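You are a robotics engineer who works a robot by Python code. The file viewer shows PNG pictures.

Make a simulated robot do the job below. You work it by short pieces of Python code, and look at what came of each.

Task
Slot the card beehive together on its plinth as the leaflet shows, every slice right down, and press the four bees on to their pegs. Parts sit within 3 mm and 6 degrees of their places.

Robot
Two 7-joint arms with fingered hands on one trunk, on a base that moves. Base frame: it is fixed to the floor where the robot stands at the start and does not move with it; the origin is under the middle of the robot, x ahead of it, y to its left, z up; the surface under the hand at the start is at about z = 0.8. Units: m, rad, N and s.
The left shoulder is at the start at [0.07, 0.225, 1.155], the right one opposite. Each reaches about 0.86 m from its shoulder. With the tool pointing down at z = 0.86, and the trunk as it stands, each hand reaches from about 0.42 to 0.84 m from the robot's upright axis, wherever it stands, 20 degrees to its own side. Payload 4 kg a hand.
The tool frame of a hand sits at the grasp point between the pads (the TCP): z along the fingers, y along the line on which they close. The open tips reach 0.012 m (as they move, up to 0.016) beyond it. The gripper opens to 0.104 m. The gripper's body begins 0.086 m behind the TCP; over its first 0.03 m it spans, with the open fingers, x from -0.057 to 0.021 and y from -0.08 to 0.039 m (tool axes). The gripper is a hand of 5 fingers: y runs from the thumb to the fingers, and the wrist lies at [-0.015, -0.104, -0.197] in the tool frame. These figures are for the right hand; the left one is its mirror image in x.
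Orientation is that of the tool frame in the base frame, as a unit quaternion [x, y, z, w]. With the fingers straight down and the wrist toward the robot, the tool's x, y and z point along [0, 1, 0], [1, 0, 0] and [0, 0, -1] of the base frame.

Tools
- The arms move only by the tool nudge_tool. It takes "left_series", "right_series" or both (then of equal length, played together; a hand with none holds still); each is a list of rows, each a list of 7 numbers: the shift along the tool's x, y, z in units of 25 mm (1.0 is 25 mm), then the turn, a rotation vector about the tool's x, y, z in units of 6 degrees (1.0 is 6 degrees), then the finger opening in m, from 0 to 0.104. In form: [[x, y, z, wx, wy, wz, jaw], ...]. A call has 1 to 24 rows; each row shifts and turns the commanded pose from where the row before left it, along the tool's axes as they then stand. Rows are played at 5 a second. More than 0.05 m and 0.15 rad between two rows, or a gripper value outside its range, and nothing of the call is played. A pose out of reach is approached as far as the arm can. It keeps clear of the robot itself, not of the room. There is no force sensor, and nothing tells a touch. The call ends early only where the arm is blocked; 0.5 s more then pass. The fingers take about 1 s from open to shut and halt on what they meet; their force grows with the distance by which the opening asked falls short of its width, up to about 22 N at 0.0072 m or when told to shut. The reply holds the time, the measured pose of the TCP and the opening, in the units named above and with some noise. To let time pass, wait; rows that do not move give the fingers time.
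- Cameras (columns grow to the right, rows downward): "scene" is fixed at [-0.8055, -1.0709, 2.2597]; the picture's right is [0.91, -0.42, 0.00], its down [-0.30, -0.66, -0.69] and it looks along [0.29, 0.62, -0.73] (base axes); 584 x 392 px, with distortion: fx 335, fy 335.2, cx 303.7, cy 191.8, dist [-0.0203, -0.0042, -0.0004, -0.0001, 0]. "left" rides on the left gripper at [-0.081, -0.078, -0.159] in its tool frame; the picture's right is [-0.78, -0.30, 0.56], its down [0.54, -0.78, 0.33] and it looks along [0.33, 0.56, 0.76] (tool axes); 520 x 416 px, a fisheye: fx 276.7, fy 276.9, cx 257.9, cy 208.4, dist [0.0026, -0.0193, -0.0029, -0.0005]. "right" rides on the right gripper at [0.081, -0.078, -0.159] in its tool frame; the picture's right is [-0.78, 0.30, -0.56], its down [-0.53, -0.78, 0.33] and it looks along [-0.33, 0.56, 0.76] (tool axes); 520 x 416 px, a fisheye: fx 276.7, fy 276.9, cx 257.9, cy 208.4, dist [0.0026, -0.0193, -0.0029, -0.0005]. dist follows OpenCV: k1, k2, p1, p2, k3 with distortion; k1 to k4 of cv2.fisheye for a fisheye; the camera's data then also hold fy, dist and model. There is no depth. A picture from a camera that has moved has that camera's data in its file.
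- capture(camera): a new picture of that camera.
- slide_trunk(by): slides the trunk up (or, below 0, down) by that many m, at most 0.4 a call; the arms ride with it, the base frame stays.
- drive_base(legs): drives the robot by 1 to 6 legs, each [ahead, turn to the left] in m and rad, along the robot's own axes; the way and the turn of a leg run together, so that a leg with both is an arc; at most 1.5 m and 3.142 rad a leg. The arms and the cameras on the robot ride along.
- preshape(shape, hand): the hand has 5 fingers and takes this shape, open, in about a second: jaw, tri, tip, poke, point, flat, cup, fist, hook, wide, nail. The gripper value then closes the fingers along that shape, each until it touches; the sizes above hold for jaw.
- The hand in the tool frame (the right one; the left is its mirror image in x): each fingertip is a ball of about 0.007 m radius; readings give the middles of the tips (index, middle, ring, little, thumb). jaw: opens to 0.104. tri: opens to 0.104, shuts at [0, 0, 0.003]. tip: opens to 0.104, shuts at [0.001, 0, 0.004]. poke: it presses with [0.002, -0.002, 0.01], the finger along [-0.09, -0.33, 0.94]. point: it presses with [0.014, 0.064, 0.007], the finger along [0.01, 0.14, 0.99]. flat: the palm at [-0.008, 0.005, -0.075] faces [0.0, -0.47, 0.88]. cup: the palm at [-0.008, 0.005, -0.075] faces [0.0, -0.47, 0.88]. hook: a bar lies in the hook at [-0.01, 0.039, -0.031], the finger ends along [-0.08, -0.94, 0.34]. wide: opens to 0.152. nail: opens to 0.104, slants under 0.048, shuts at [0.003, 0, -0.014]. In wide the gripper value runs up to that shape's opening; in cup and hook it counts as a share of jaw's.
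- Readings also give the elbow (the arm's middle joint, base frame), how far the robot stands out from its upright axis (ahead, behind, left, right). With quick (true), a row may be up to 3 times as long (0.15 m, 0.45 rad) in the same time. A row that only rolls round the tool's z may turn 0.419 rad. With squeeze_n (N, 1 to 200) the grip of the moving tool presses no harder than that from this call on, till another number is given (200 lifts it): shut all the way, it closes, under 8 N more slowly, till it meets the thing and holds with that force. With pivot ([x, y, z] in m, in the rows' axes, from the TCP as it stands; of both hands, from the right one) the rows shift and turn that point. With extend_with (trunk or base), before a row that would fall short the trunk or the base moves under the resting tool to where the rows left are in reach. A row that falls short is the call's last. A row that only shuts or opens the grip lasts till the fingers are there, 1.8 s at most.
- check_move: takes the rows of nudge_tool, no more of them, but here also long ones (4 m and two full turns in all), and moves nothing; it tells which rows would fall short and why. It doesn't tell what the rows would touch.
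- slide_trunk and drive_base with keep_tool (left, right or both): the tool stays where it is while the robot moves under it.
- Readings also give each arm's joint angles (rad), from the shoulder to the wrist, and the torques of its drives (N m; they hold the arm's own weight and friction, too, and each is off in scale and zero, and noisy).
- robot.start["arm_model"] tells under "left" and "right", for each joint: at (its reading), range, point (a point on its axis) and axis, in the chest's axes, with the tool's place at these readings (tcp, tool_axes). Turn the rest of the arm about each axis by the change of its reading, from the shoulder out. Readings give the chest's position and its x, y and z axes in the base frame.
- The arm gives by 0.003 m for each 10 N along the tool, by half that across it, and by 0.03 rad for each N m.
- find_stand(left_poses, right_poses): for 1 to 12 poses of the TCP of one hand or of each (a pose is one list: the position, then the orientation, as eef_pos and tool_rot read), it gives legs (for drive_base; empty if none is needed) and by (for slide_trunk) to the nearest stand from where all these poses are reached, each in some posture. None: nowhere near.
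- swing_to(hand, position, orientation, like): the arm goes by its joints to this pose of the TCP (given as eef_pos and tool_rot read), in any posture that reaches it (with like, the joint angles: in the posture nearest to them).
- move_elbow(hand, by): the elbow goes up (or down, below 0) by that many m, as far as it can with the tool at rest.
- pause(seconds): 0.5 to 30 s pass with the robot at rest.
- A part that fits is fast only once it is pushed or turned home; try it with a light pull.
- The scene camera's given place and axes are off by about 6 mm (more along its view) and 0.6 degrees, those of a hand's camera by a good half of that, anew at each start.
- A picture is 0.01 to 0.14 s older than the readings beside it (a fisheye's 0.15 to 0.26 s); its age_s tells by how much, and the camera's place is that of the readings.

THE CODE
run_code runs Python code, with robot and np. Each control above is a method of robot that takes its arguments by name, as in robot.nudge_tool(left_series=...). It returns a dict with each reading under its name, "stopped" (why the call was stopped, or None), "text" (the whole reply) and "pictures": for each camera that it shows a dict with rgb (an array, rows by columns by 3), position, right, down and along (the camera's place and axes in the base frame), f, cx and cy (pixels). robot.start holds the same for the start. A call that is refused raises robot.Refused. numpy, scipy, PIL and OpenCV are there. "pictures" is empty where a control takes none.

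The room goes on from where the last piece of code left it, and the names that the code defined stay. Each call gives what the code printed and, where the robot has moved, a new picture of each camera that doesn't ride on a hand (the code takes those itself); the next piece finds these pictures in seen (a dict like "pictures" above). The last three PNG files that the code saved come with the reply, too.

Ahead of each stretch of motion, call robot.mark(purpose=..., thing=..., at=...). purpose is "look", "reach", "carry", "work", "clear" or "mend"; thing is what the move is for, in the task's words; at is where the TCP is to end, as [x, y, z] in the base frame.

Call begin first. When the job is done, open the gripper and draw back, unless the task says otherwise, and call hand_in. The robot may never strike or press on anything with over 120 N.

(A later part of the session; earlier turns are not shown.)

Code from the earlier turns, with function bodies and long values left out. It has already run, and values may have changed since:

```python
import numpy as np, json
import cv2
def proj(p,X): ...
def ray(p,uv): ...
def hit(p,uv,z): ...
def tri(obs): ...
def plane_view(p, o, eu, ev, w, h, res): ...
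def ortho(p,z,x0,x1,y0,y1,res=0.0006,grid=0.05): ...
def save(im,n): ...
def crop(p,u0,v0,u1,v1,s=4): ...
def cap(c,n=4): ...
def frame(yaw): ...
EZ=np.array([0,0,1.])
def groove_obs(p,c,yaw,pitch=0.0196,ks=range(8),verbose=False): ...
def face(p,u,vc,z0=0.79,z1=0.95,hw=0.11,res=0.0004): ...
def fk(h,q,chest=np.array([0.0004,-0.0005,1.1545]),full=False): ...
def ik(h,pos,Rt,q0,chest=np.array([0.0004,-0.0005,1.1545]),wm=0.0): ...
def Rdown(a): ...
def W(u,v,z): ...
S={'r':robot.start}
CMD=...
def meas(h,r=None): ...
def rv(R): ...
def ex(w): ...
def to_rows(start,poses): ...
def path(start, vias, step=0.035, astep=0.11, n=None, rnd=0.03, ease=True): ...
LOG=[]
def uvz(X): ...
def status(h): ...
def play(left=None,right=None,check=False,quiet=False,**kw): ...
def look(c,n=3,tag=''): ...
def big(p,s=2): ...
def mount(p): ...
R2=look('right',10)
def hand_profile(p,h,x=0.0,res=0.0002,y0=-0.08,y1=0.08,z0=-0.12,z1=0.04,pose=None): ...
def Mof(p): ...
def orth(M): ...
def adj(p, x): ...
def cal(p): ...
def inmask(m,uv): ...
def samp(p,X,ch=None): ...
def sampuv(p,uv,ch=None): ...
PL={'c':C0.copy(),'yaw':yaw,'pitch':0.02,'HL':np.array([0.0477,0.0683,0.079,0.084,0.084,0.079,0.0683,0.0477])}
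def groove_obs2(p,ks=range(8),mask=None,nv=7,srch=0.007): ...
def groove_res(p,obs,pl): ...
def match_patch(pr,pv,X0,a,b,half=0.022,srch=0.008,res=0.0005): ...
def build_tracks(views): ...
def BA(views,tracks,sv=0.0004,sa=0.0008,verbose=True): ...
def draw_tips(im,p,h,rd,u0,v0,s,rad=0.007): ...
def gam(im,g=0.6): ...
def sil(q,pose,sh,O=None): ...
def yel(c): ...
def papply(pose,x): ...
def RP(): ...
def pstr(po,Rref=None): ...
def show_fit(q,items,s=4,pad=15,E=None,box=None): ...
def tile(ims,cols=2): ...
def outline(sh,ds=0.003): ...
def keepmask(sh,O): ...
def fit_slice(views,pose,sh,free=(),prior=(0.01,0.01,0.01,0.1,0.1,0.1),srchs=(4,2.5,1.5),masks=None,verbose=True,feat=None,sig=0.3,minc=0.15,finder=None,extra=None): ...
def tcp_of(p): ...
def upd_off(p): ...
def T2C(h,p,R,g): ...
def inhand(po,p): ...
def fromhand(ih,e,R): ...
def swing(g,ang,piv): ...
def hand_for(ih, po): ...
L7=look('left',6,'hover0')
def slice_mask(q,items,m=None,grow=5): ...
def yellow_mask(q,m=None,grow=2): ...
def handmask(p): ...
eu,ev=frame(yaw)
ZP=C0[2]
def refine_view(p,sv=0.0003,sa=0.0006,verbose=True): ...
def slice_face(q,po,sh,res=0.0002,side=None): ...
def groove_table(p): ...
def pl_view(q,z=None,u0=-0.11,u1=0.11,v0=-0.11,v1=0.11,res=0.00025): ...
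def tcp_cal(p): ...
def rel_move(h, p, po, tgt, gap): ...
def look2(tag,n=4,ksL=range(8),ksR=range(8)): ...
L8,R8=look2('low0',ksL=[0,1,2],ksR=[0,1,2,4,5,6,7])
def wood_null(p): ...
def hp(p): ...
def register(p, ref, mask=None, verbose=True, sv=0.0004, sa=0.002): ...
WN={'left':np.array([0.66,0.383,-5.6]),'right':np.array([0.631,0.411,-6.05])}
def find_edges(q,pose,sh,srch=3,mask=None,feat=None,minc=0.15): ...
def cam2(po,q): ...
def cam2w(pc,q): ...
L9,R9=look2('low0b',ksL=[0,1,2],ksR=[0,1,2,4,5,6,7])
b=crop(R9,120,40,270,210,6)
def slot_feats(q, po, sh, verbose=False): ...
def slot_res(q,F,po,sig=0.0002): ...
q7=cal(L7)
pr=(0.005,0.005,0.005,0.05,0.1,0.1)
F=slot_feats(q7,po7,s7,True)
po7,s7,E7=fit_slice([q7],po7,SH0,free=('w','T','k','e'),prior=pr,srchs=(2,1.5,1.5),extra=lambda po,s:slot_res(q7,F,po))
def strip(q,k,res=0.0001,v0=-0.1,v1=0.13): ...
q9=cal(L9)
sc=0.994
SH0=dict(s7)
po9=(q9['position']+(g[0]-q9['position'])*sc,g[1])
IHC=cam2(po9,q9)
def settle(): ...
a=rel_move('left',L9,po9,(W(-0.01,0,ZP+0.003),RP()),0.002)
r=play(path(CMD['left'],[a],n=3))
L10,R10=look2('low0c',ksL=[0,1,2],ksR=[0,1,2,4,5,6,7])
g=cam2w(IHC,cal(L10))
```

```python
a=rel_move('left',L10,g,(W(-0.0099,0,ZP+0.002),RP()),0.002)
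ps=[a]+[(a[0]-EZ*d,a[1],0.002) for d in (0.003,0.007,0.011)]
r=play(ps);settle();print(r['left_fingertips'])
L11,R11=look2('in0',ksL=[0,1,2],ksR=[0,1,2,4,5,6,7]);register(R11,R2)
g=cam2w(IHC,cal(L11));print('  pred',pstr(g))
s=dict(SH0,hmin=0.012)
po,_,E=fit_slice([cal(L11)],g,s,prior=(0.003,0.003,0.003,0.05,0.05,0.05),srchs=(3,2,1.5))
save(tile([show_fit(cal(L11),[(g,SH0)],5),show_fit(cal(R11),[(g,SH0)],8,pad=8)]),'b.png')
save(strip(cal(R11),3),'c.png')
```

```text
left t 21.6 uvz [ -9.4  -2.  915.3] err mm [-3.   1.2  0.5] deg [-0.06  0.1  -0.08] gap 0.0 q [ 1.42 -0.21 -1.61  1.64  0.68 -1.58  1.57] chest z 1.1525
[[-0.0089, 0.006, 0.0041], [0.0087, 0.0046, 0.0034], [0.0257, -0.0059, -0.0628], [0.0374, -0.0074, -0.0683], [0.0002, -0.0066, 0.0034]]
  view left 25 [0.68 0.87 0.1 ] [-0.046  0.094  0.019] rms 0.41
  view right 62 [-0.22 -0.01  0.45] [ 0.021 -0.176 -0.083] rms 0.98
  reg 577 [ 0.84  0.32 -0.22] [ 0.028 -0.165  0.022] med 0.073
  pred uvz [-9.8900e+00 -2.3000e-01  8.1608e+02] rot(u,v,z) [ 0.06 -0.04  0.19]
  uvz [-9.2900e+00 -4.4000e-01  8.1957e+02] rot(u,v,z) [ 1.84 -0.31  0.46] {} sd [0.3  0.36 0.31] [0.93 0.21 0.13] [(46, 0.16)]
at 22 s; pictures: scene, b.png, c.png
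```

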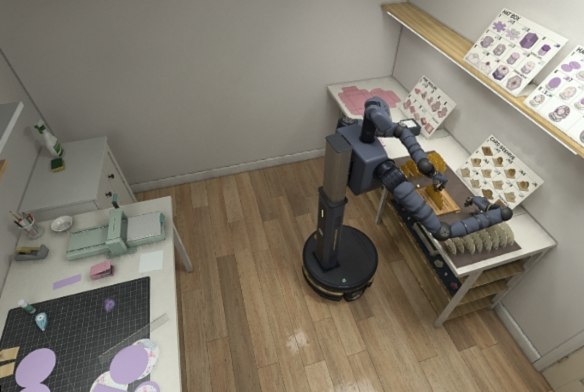

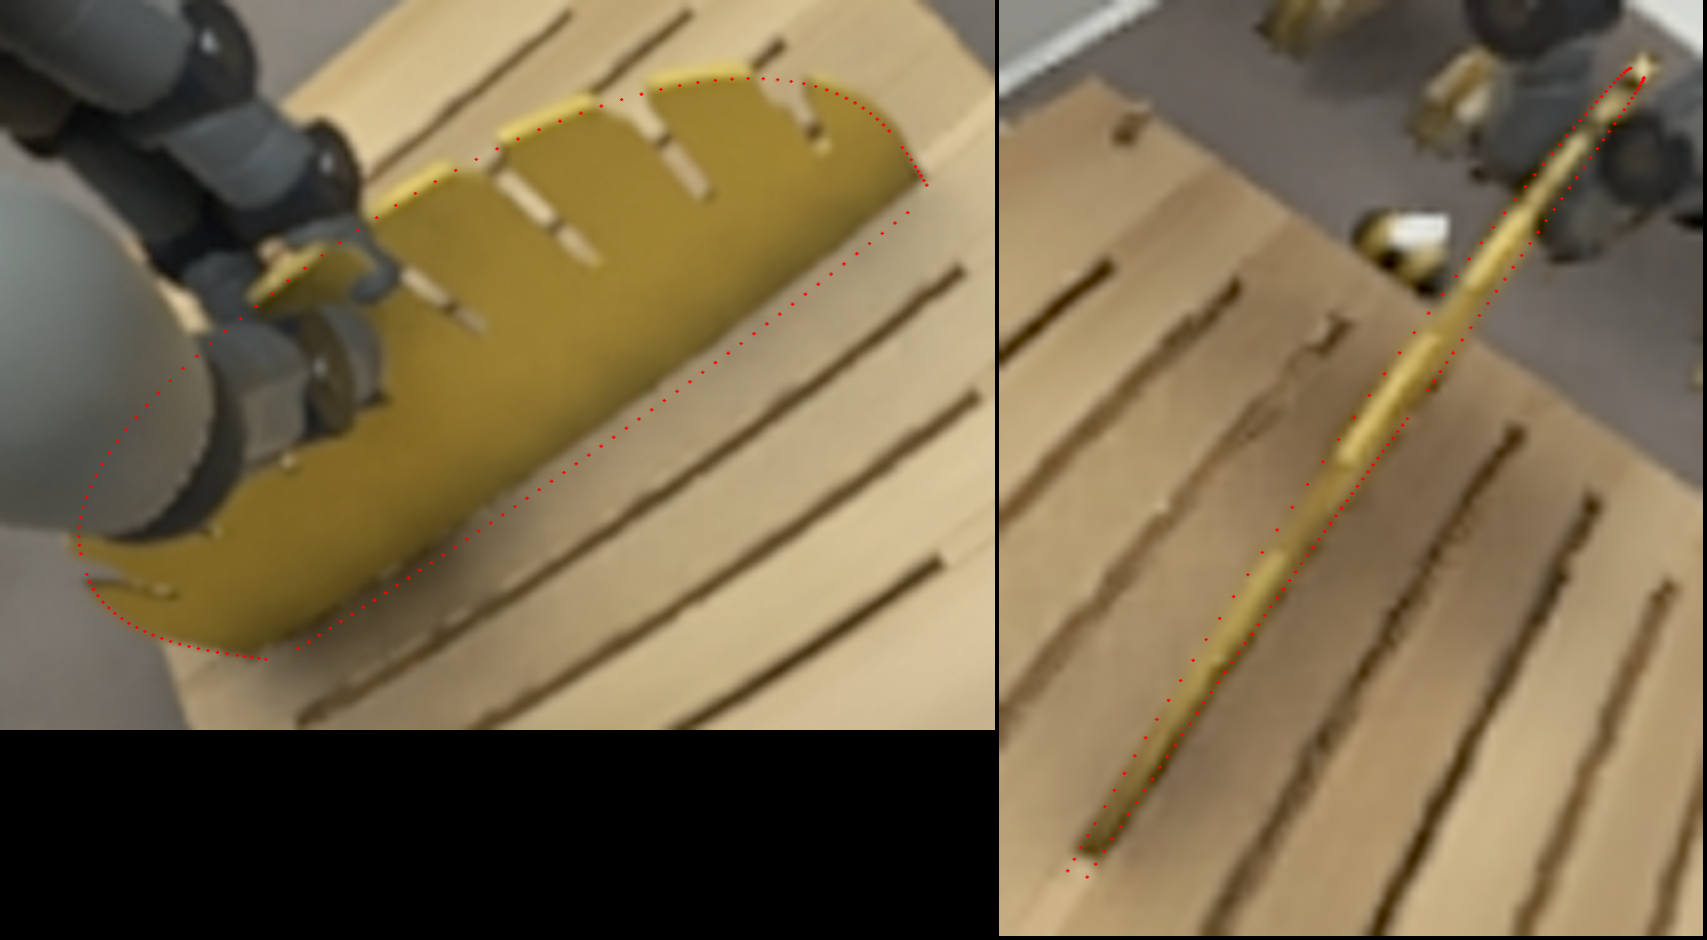

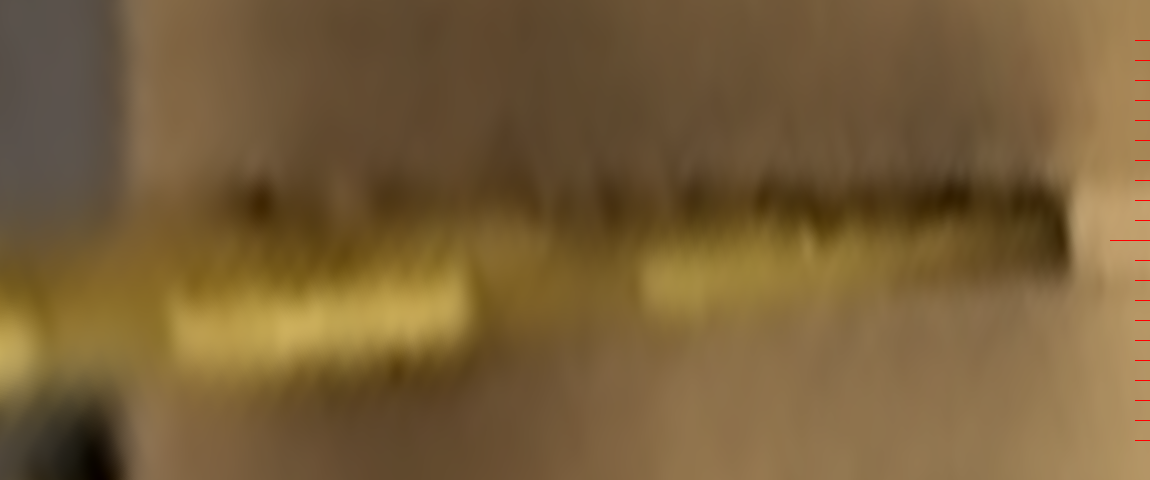

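```python
s=dict(SH0,hmin=0.012)
for z0 in (0.816,0.820,0.824):
    po,_,E=fit_slice([cal(L11)],(W(-0.01,0,z0),RP()),s,prior=(0.0005,0.001,0.005,0.03,0.03,0.005),srchs=(4,3,2,1.5))
save(tile([slice_face(cal(L11),po,SH0,0.00025),slice_face(cal(L10),cam2w(IHC,cal(L10)),SH0,0.00025)]),'a.png')
save(tile([show_fit(cal(L11),[(po,SH0)],5,E=E[0]),show_fit(cal(R11),[(po,SH0)],8,pad=8)]),'b.png')
print(LOG[-2][0]['left_joint torques'],LOG[-1][0]['left_joint torques'],S['r']['left_joint torques'])
```

```text
uvz [-9.5400e+00 -3.1000e-01  8.1976e+02] rot(u,v,z) [ 2.23 -0.17  0.33] {} sd [0.25 0.33 0.28] [0.81 0.19 0.11] [(45, 0.15)]
  uvz [-9.5400e+00 -3.0000e-01  8.1978e+02] rot(u,v,z) [ 2.26 -0.18  0.33] {} sd [0.25 0.33 0.28] [0.81 0.19 0.11] [(45, 0.15)]
  uvz [-9.5400e+00 -2.6000e-01  8.1983e+02] rot(u,v,z) [ 2.36 -0.19  0.31] {} sd [0.24 0.33 0.28] [0.81 0.19 0.11] [(45, 0.15)]
[13.3, -0.78, 6.58, 0.51, -1.08, 0.35, -0.01] [13.27, 0.51, 6.14, 0.75, -0.82, -0.02, -0.04] [13.35, -0.38, 6.41, 0.49, -0.88, 0.05, -0.05]
at 22 s; pictures: a.png, b.png
```

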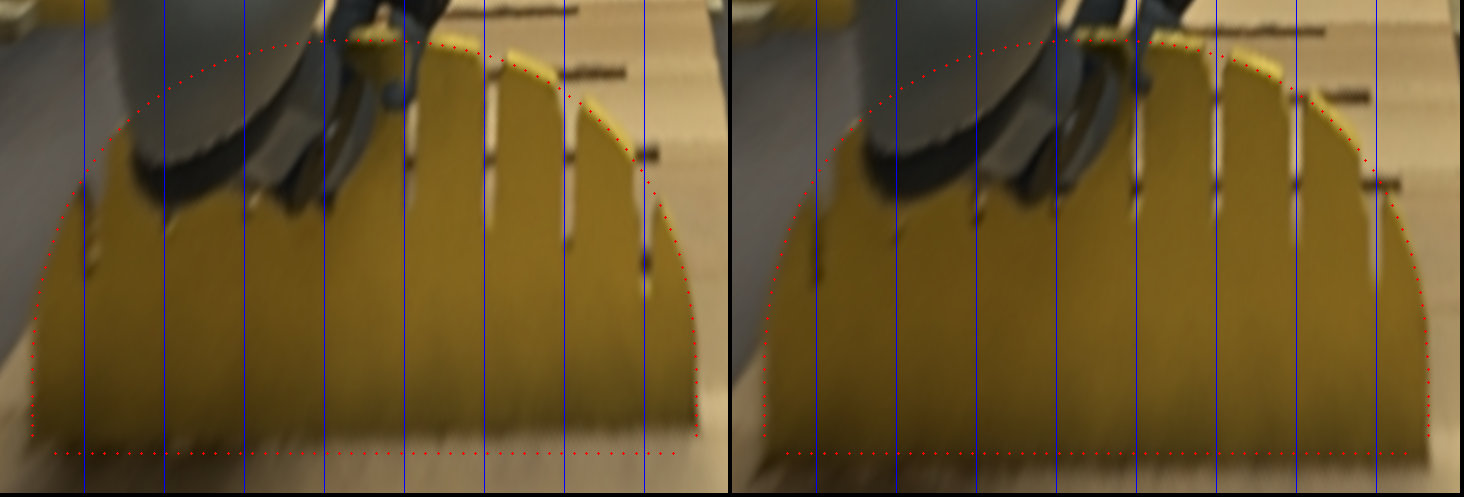

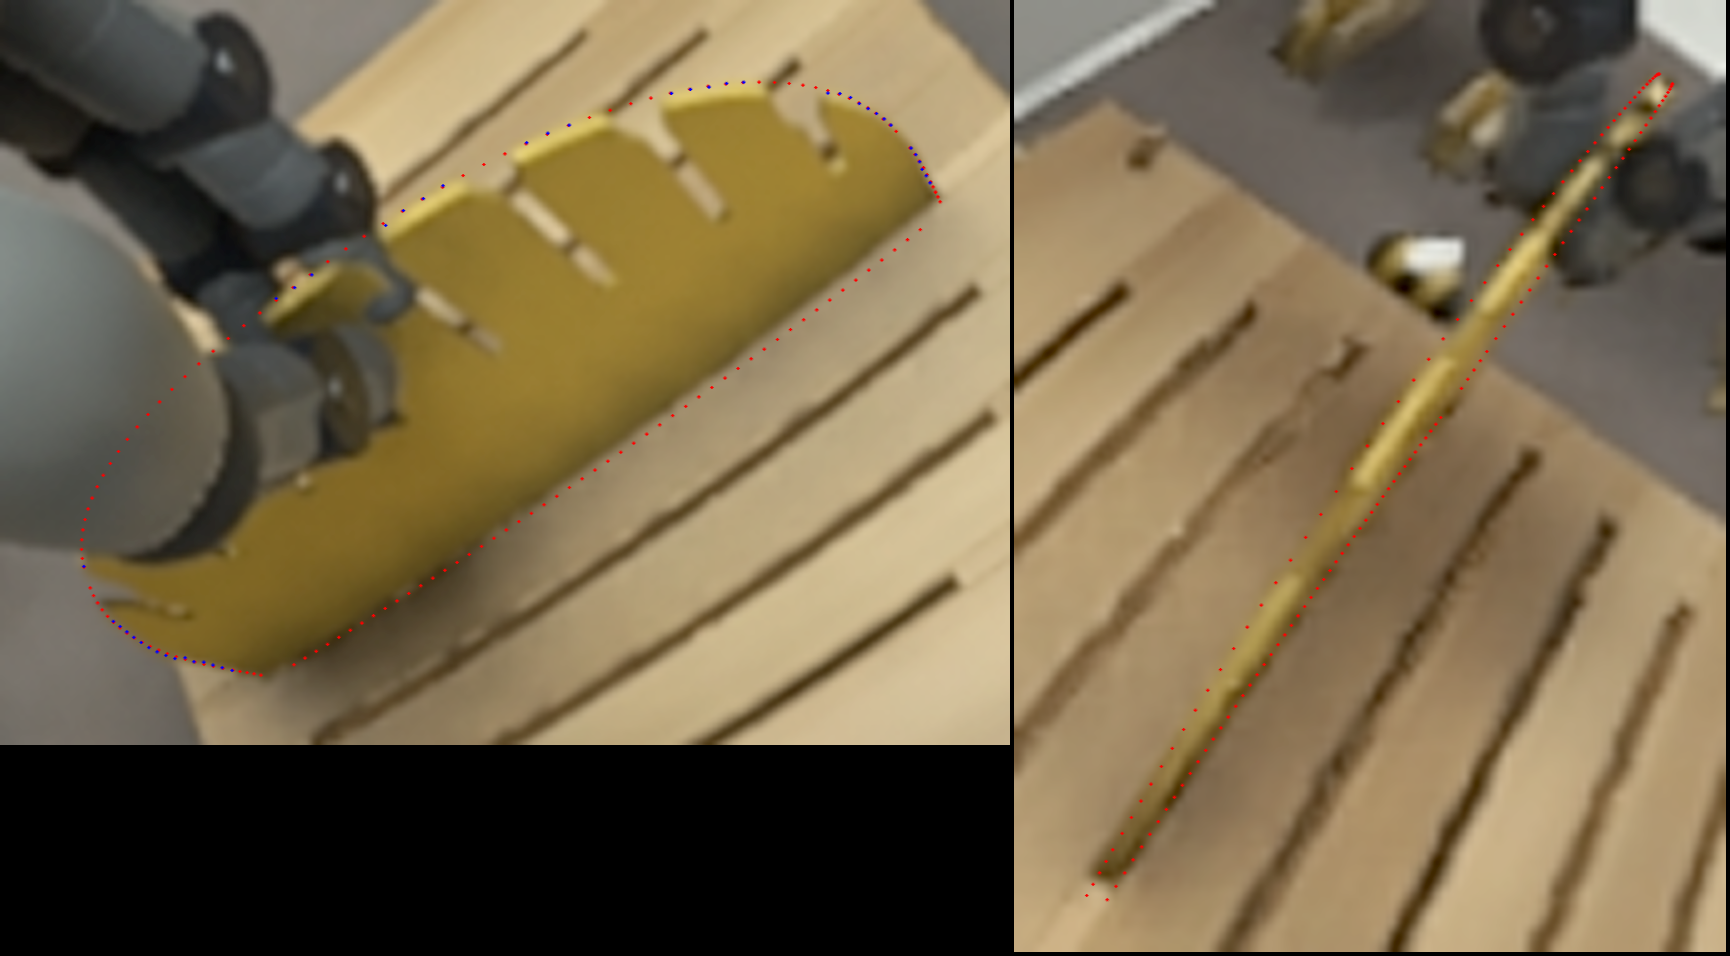

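```python
robot.mark(purpose='work',thing='largest yellow slice',at=W(-0.01,0,0.912).tolist())
c=CMD['left'];r=play([(c[0],c[1],0.011)]);settle();print(r['left_fingertips'])
L12,R12=look2('rel0',ksL=[0,1,2],ksR=[0,1,2,4,5,6,7]);register(R12,R2)
s=dict(SH0,hmin=0.012)
for z0 in (0.810,0.816,0.820):
    po,_,E=fit_slice([cal(L12)],(W(-0.01,0,z0),RP()),s,prior=(0.0005,0.001,0.005,0.01,0.03,0.005),srchs=(4,3,2,1.5))
save(tile([slice_face(cal(L12),po,SH0,0.0002)]),'a.png')
save(tile([show_fit(cal(L12),[(po,SH0)],5,E=E[0]),show_fit(cal(R12),[(po,SH0)],8,pad=8)]),'b.png')
```

```text
left t 23.6 uvz [ -9.2  -2.1 915.1] err mm [-2.8  1.1  0.3] deg [-0.06  0.1  -0.08] gap 0.0109 q [ 1.42 -0.21 -1.61  1.63  0.68 -1.58  1.57] chest z 1.1526
[[-0.0094, 0.0135, 0.0043], [0.0091, 0.012, 0.0039], [0.025, -0.0064, -0.0561], [0.0355, -0.0073, -0.0618], [0.0003, -0.0128, 0.0029]]
  view left 25 [0.68 0.89 0.14] [-0.045  0.093  0.02 ] rms 0.42
  view right 63 [-0.25 -0.06  0.62] [ 0.013 -0.163 -0.072] rms 0.98
  reg 574 [ 0.94  0.2  -0.09] [ 0.016 -0.169  0.015] med 0.074
  uvz [ -9.78  -1.46 818.08] rot(u,v,z) [ 0.67 -0.49  0.23] {} sd [0.28 0.23 0.39] [0.52 0.23 0.13] [(37, 0.13)]
  uvz [ -9.76  -1.45 818.13] rot(u,v,z) [ 0.69 -0.5   0.22] {} sd [0.28 0.23 0.39] [0.52 0.23 0.13] [(37, 0.13)]
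  uvz [ -9.77  -1.46 818.16] rot(u,v,z) [ 0.68 -0.51  0.21] {} sd [0.28 0.23 0.39] [0.52 0.23 0.13] [(37, 0.13)]
at 24 s; pictures: scene, a.png, b.png
```

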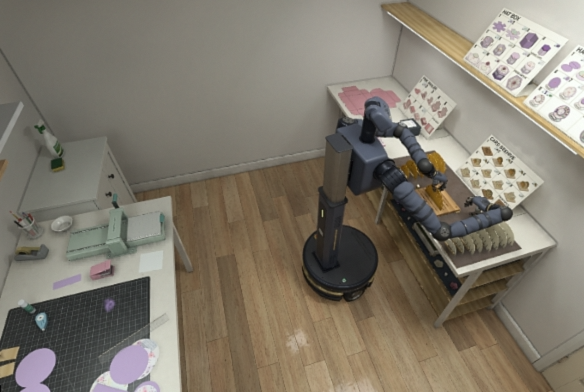

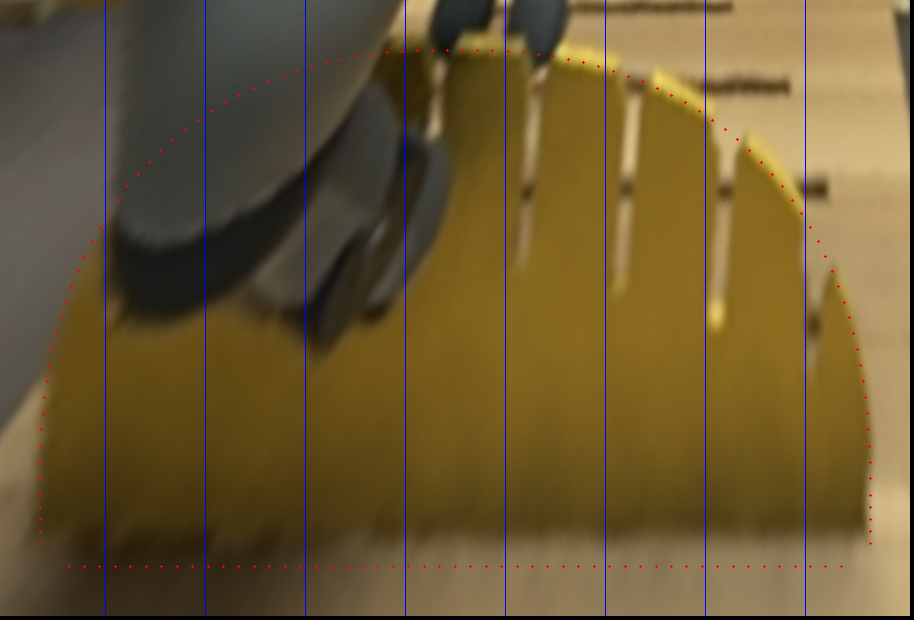

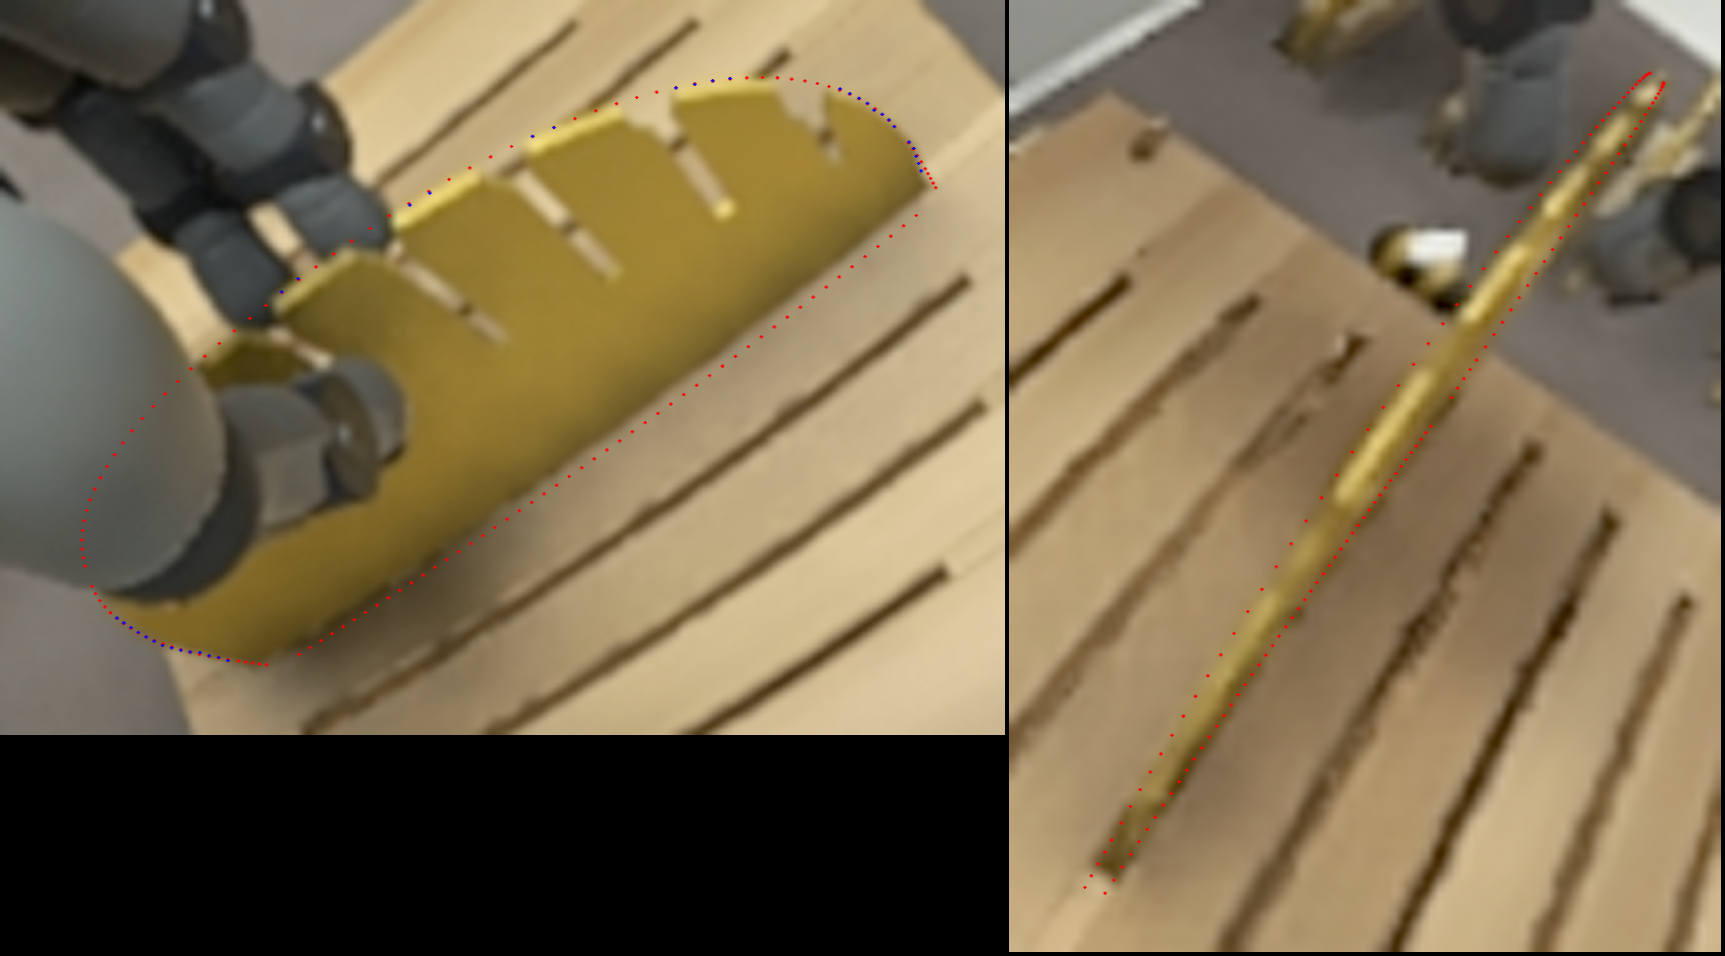

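```python
def fit_slots(q,po,sh,prior,others=(),srchs=(3,2,1.5),verbose=True,free=(),mask=None):
    p0=po
    for it in range(3):
        F=slot_feats(q,po,sh)
        x0=np.r_[p0[1].T@(po[0]-p0[0]),rv(p0[1].T@po[1])]
        def exr(po_,s):
            x=np.r_[p0[1].T@(po_[0]-p0[0]),rv(p0[1].T@po_[1])]
            return np.r_[slot_res(q,F,po_,0.00015),x/np.array(prior)]
        po,s,E=fit_slice([q]+list(others),po,sh,free=free,prior=(1,1,1,10,10,10),srchs=srchs if it==0 else (2,1.5),extra=exr,verbose=verbose and it==2,masks=[mask]+[None]*len(others))
    if verbose: print('   slots',slot_res(q,F,po,0.001).round(2))
    return po,s,E
def corners(po,sh): return [(uvz(po[0]+sg*sh['w']*po[1][:,1])*1e3-[0,0,ZP*1e3]).round(1) for sg in(-1,1)]
s=dict(SH0,hmin=0.016)
po12,_,E=fit_slots(cal(L12),(W(-0.01,0.001,0.8175),RP()@ex([np.radians(4.5),0,0])),s,(0.0005,0.003,0.005,0.05,0.03,0.005));print(corners(po12,SH0))
po11,_,_=fit_slots(cal(L11),(W(-0.01,0.001,0.82),RP()@ex([np.radians(3),0,0])),s,(0.0005,0.003,0.005,0.05,0.03,0.005));print(corners(po11,SH0))
print(corners(cam2w(IHC,cal(L10)),SH0),PL['HL'],SH0)
save(tile([slice_face(cal(L12),po12,SH0,0.0002)]),'a.png')
save(tile([crop(L12,235,300,295,345,12),crop(L12,365,205,425,250,12),crop(L10,235,300,295,345,12),crop(L10,365,205,425,250,12)]),'b.png')
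```

```text
uvz [-9.62e+00  4.30e-01  8.18e+02] rot(u,v,z) [ 4.96 -0.45  0.4 ] {} sd [0.24 0.12 0.34] [0.13 0.22 0.1 ] [(46, 0.17)]
   slots [ 0.14  0.01  0.   -0.01 -0.11]
[array([ -9. , -82.3, -13.8]), array([-10.2,  83.2,   0.5])]
  uvz [-9.5800e+00  2.7000e-01  8.1984e+02] rot(u,v,z) [ 3.6  -0.12  0.35] {} sd [0.23 0.11 0.25] [0.12 0.19 0.1 ] [(46, 0.16)]
   slots [ 0.02  0.19  0.01 -0.04 -0.01 -0.1 ]
[array([ -9.1, -82.6, -10. ]), array([-10.1,  83.2,   0.4])]
[array([-10.1, -83.6,   3.5]), array([-9.1, 82.5,  3. ])] [0.04754971 0.06818715 0.07895507 0.08377792 0.08377792 0.07895507
 0.06818715 0.04754971] {'kind': 'Y', 'w': np.float64(0.08304640515583439), 'T': np.float64(0.015025279157459574), 'k': np.float64(1.0627752607611671), 't': 0.0025, 'rack': False, 'n': 86, 'e': np.float64(2.313332348119673)}
at 24 s; pictures: a.png, b.png
```

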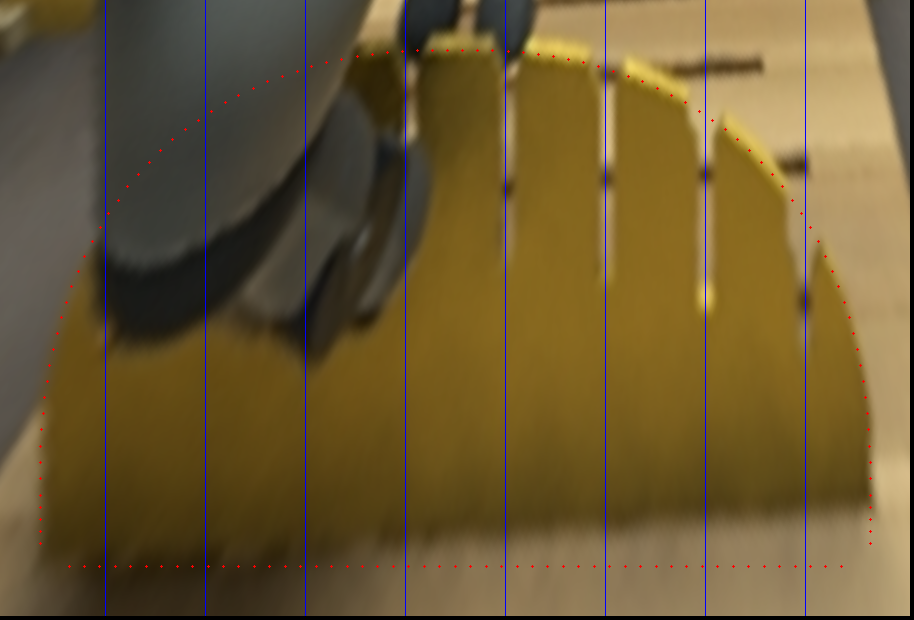

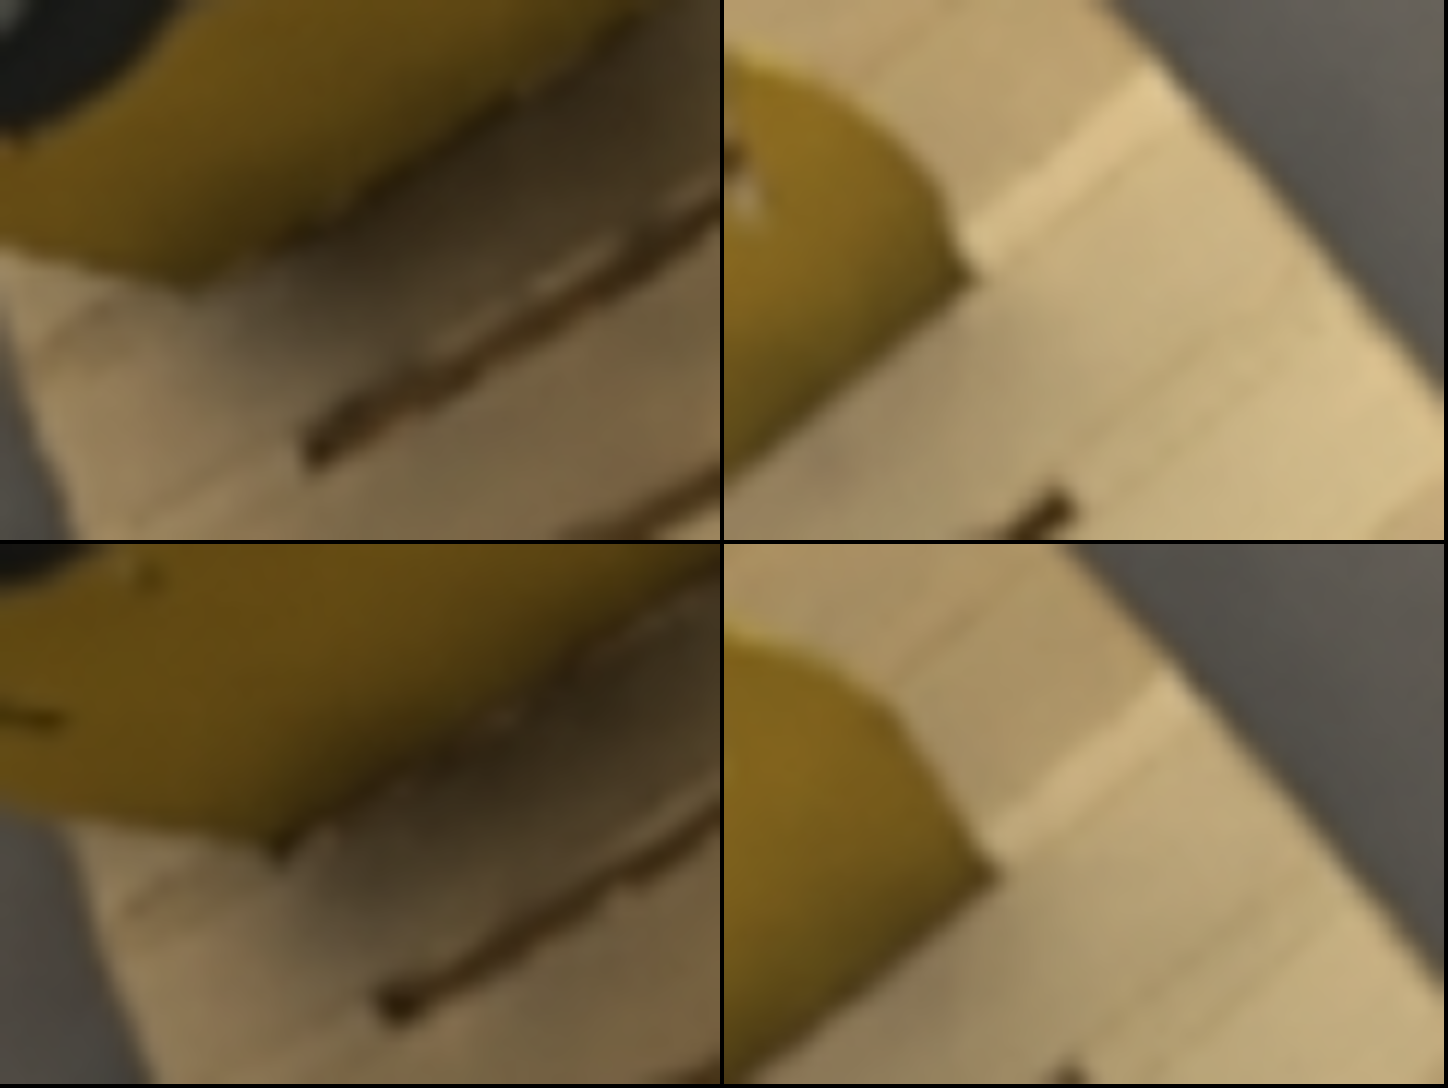

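```python
robot.mark(purpose='mend',thing='largest yellow slice',at=W(-0.009,0,0.910).tolist())
c=CMD['left'];play([(c[0],c[1],0.002)],squeeze_n=4)
def PS(u,v,z,roll=0,lean=0,yw=0): return (W(u,v,ZP+z),RP()@ex([0,0,np.radians(yw)])@ex([0,np.radians(lean),0])@ex([np.radians(roll),0,0]))
po=(W(-0.01,0.0004,po12[0][2]),RP()@ex([np.radians(4.96),0,0]))
seq=[PS(-0.01,0.0003,-0.0035,3.0),PS(-0.01,-0.0001,-0.0012,1.6),PS(-0.01,-0.0014,-0.0012,1.6),PS(-0.01,-0.0014,-0.004,1.6),PS(-0.01,-0.001,-0.008,1.0),PS(-0.01,-0.0005,-0.011,0.3)]
ps=[rel_move('left',L12,po,t,0.002) for t in seq]
r=play(ps);settle();print(r['left_fingertips'])
L13,R13=look2('in0b',ksL=[0,1,2],ksR=[0,1,2,4,5,6,7]);register(R13,R2)
s=dict(SH0,hmin=0.016)
po13,_,E=fit_slots(cal(L13),PS(-0.01,0,-0.01,1.0),s,(0.0005,0.003,0.005,0.05,0.03,0.005));print(corners(po13,SH0))
save(tile([slice_face(cal(L13),po13,SH0,0.0002)]),'a.png')
save(tile([show_fit(cal(L13),[(po13,SH0)],5,E=E[0]),show_fit(cal(R13),[(po13,SH0)],8,pad=8)]),'b.png')
```

```text
left t 25.0 uvz [ -9.2  -2.1 915.1] err mm [-2.8  1.1  0.3] deg [-0.06  0.1  -0.08] gap 0.0 q [ 1.42 -0.21 -1.61  1.63  0.68 -1.58  1.57] chest z 1.1525
left t 26.5 uvz [ -8.5   4.1 912.1] err mm [-2.3  0.2  1.8] deg [ 0.27 -0.08  0.19] gap 0.0 q [ 1.4  -0.14 -1.61  1.7   0.64 -1.53  1.62] chest z 1.1552
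[[-0.0093, 0.0056, 0.0052], [0.0072, 0.0049, 0.0041], [0.0246, -0.0066, -0.0619], [0.0365, -0.0063, -0.0668], [0.0011, -0.0088, 0.0032]]
  view left 25 [ 0.19  0.77 -0.12] [-0.093  0.024 -0.014] rms 0.36
  view right 62 [-0.21  0.08  0.47] [ 0.029 -0.165 -0.081] rms 0.89
  reg 575 [ 0.92  0.24 -0.06] [ 0.02  -0.173  0.025] med 0.072
  uvz [-9.7300e+00 -7.6000e-01  8.1359e+02] rot(u,v,z) [-0.32 -0.19  0.12] {} sd [0.31 0.12 0.35] [0.13 0.25 0.14] [(35, 0.1)]
   slots [ 0.14  0.01 -0.05 -0.04 -0.02  0.  ]
[array([ -9.6, -83.8, -10.6]), array([ -9.9,  82.3, -11.5])]
at 27 s; pictures: scene, a.png, b.png
```

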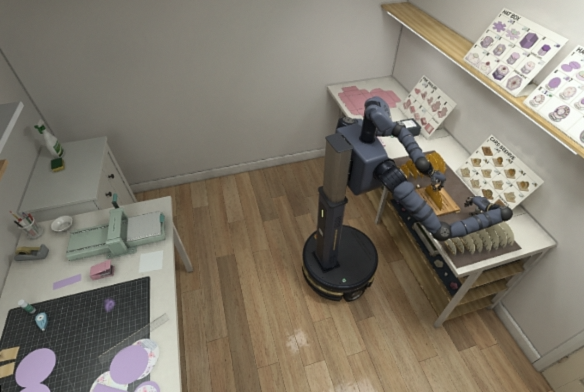

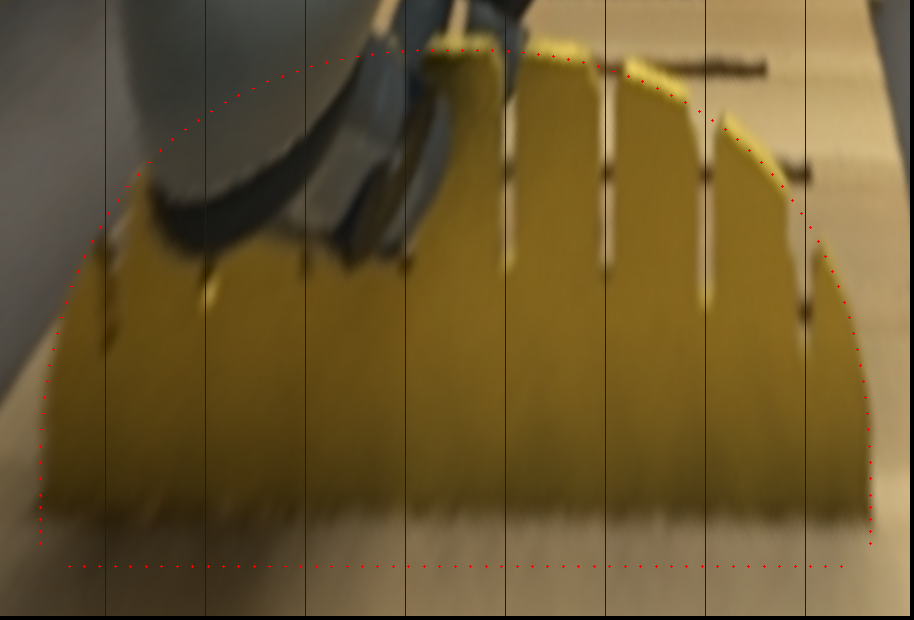

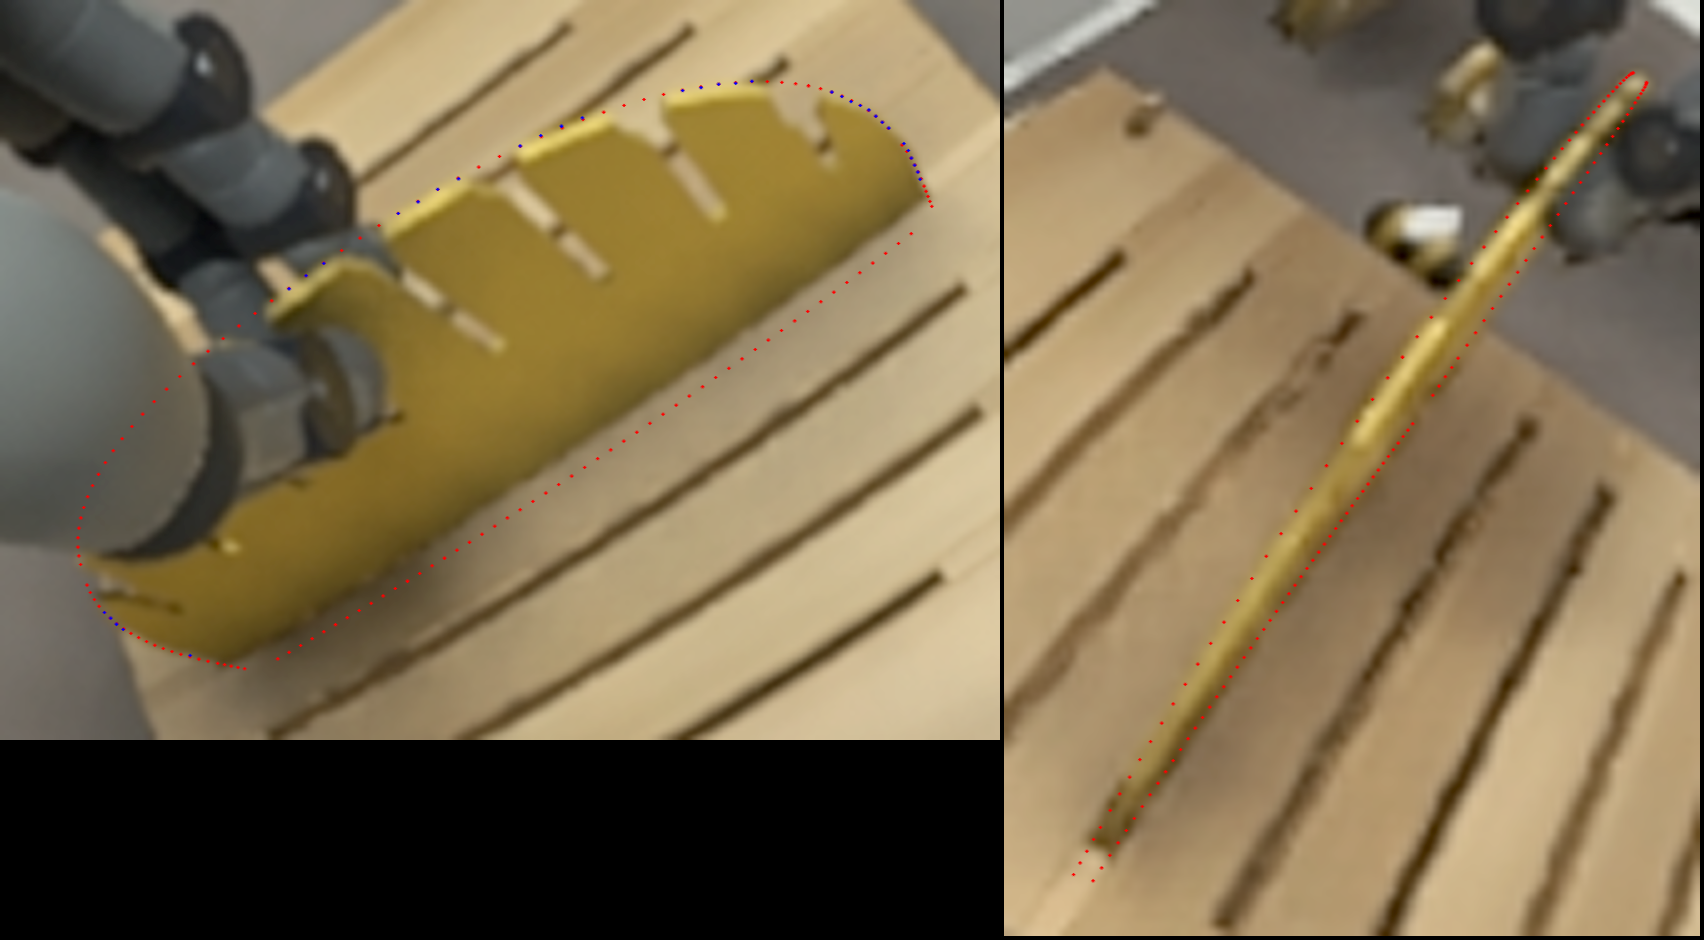

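```python
robot.mark(purpose='work',thing='largest yellow slice',at=W(-0.009,0.004,0.904).tolist())
c=CMD['left'];r=play([(c[0]-EZ*d,c[1],0.002) for d in (0.003,0.006,0.009)]);settle();print(r['left_fingertips'],r['left_joint torques'],S['r']['left_joint torques'])
L14,R14=look2('in0c',ksL=[0,1,2],ksR=[0,1,2,4,5,6,7]);register(R14,R2)
s=dict(SH0,hmin=0.022)
po14,_,E=fit_slots(cal(L14),PS(-0.01,0,-0.015,0.0),s,(0.0005,0.003,0.005,0.05,0.03,0.005));print(corners(po14,SH0))
print('if carried',pstr(cam2w(cam2(po13,cal(L13)),cal(L14))))
save(tile([slice_face(cal(L14),po14,SH0,0.0002)]),'a.png')
save(tile([show_fit(cal(L14),[(po14,SH0)],5,E=E[0]),show_fit(cal(R14),[(po14,SH0)],8,pad=8)]),'b.png')
```

```text
left t 27.9 uvz [ -7.2   5.6 906.4] err mm [-0.8  1.5  5.1] deg [ 0.25 -0.24  0.19] gap 0.0 q [ 1.38 -0.14 -1.62  1.69  0.62 -1.52  1.62] chest z 1.1548
[[-0.0093, 0.0056, 0.0052], [0.0092, 0.0037, 0.0042], [0.0246, -0.0066, -0.0619], [0.0365, -0.0063, -0.0668], [0.0011, -0.0088, 0.0032]] [11.29, -0.22, 4.45, 0.62, -0.28, 0.38, -0.08] [11.45, -0.41, 4.63, 0.84, -0.25, 0.29, -0.1]
  view left 25 [ 0.85  1.46 -0.78] [-0.136  0.109 -0.01 ] rms 0.34
  view right 62 [-0.49  0.28  0.62] [-0.037 -0.15  -0.139] rms 0.76
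  reg 561 [ 0.74 -0.4  -0.12] [ 0.011 -0.167 -0.026] med 0.07
  uvz [-9.6100e+00 -7.3000e-01  8.0967e+02] rot(u,v,z) [-0.29 -0.46  0.26] {} sd [0.35 0.14 0.39] [0.14 0.29 0.15] [(33, 0.16)]
   slots [ 0.17  0.04  0.02  0.   -0.08 -0.08]
[array([ -9.2, -83.8, -14.6]), array([-10. ,  82.3, -15.4])]
if carried uvz [ -9.73  -1.3  807.  ] rot(u,v,z) [-0.45 -0.43  0.15]
at 28 s; pictures: scene, a.png, b.png
```

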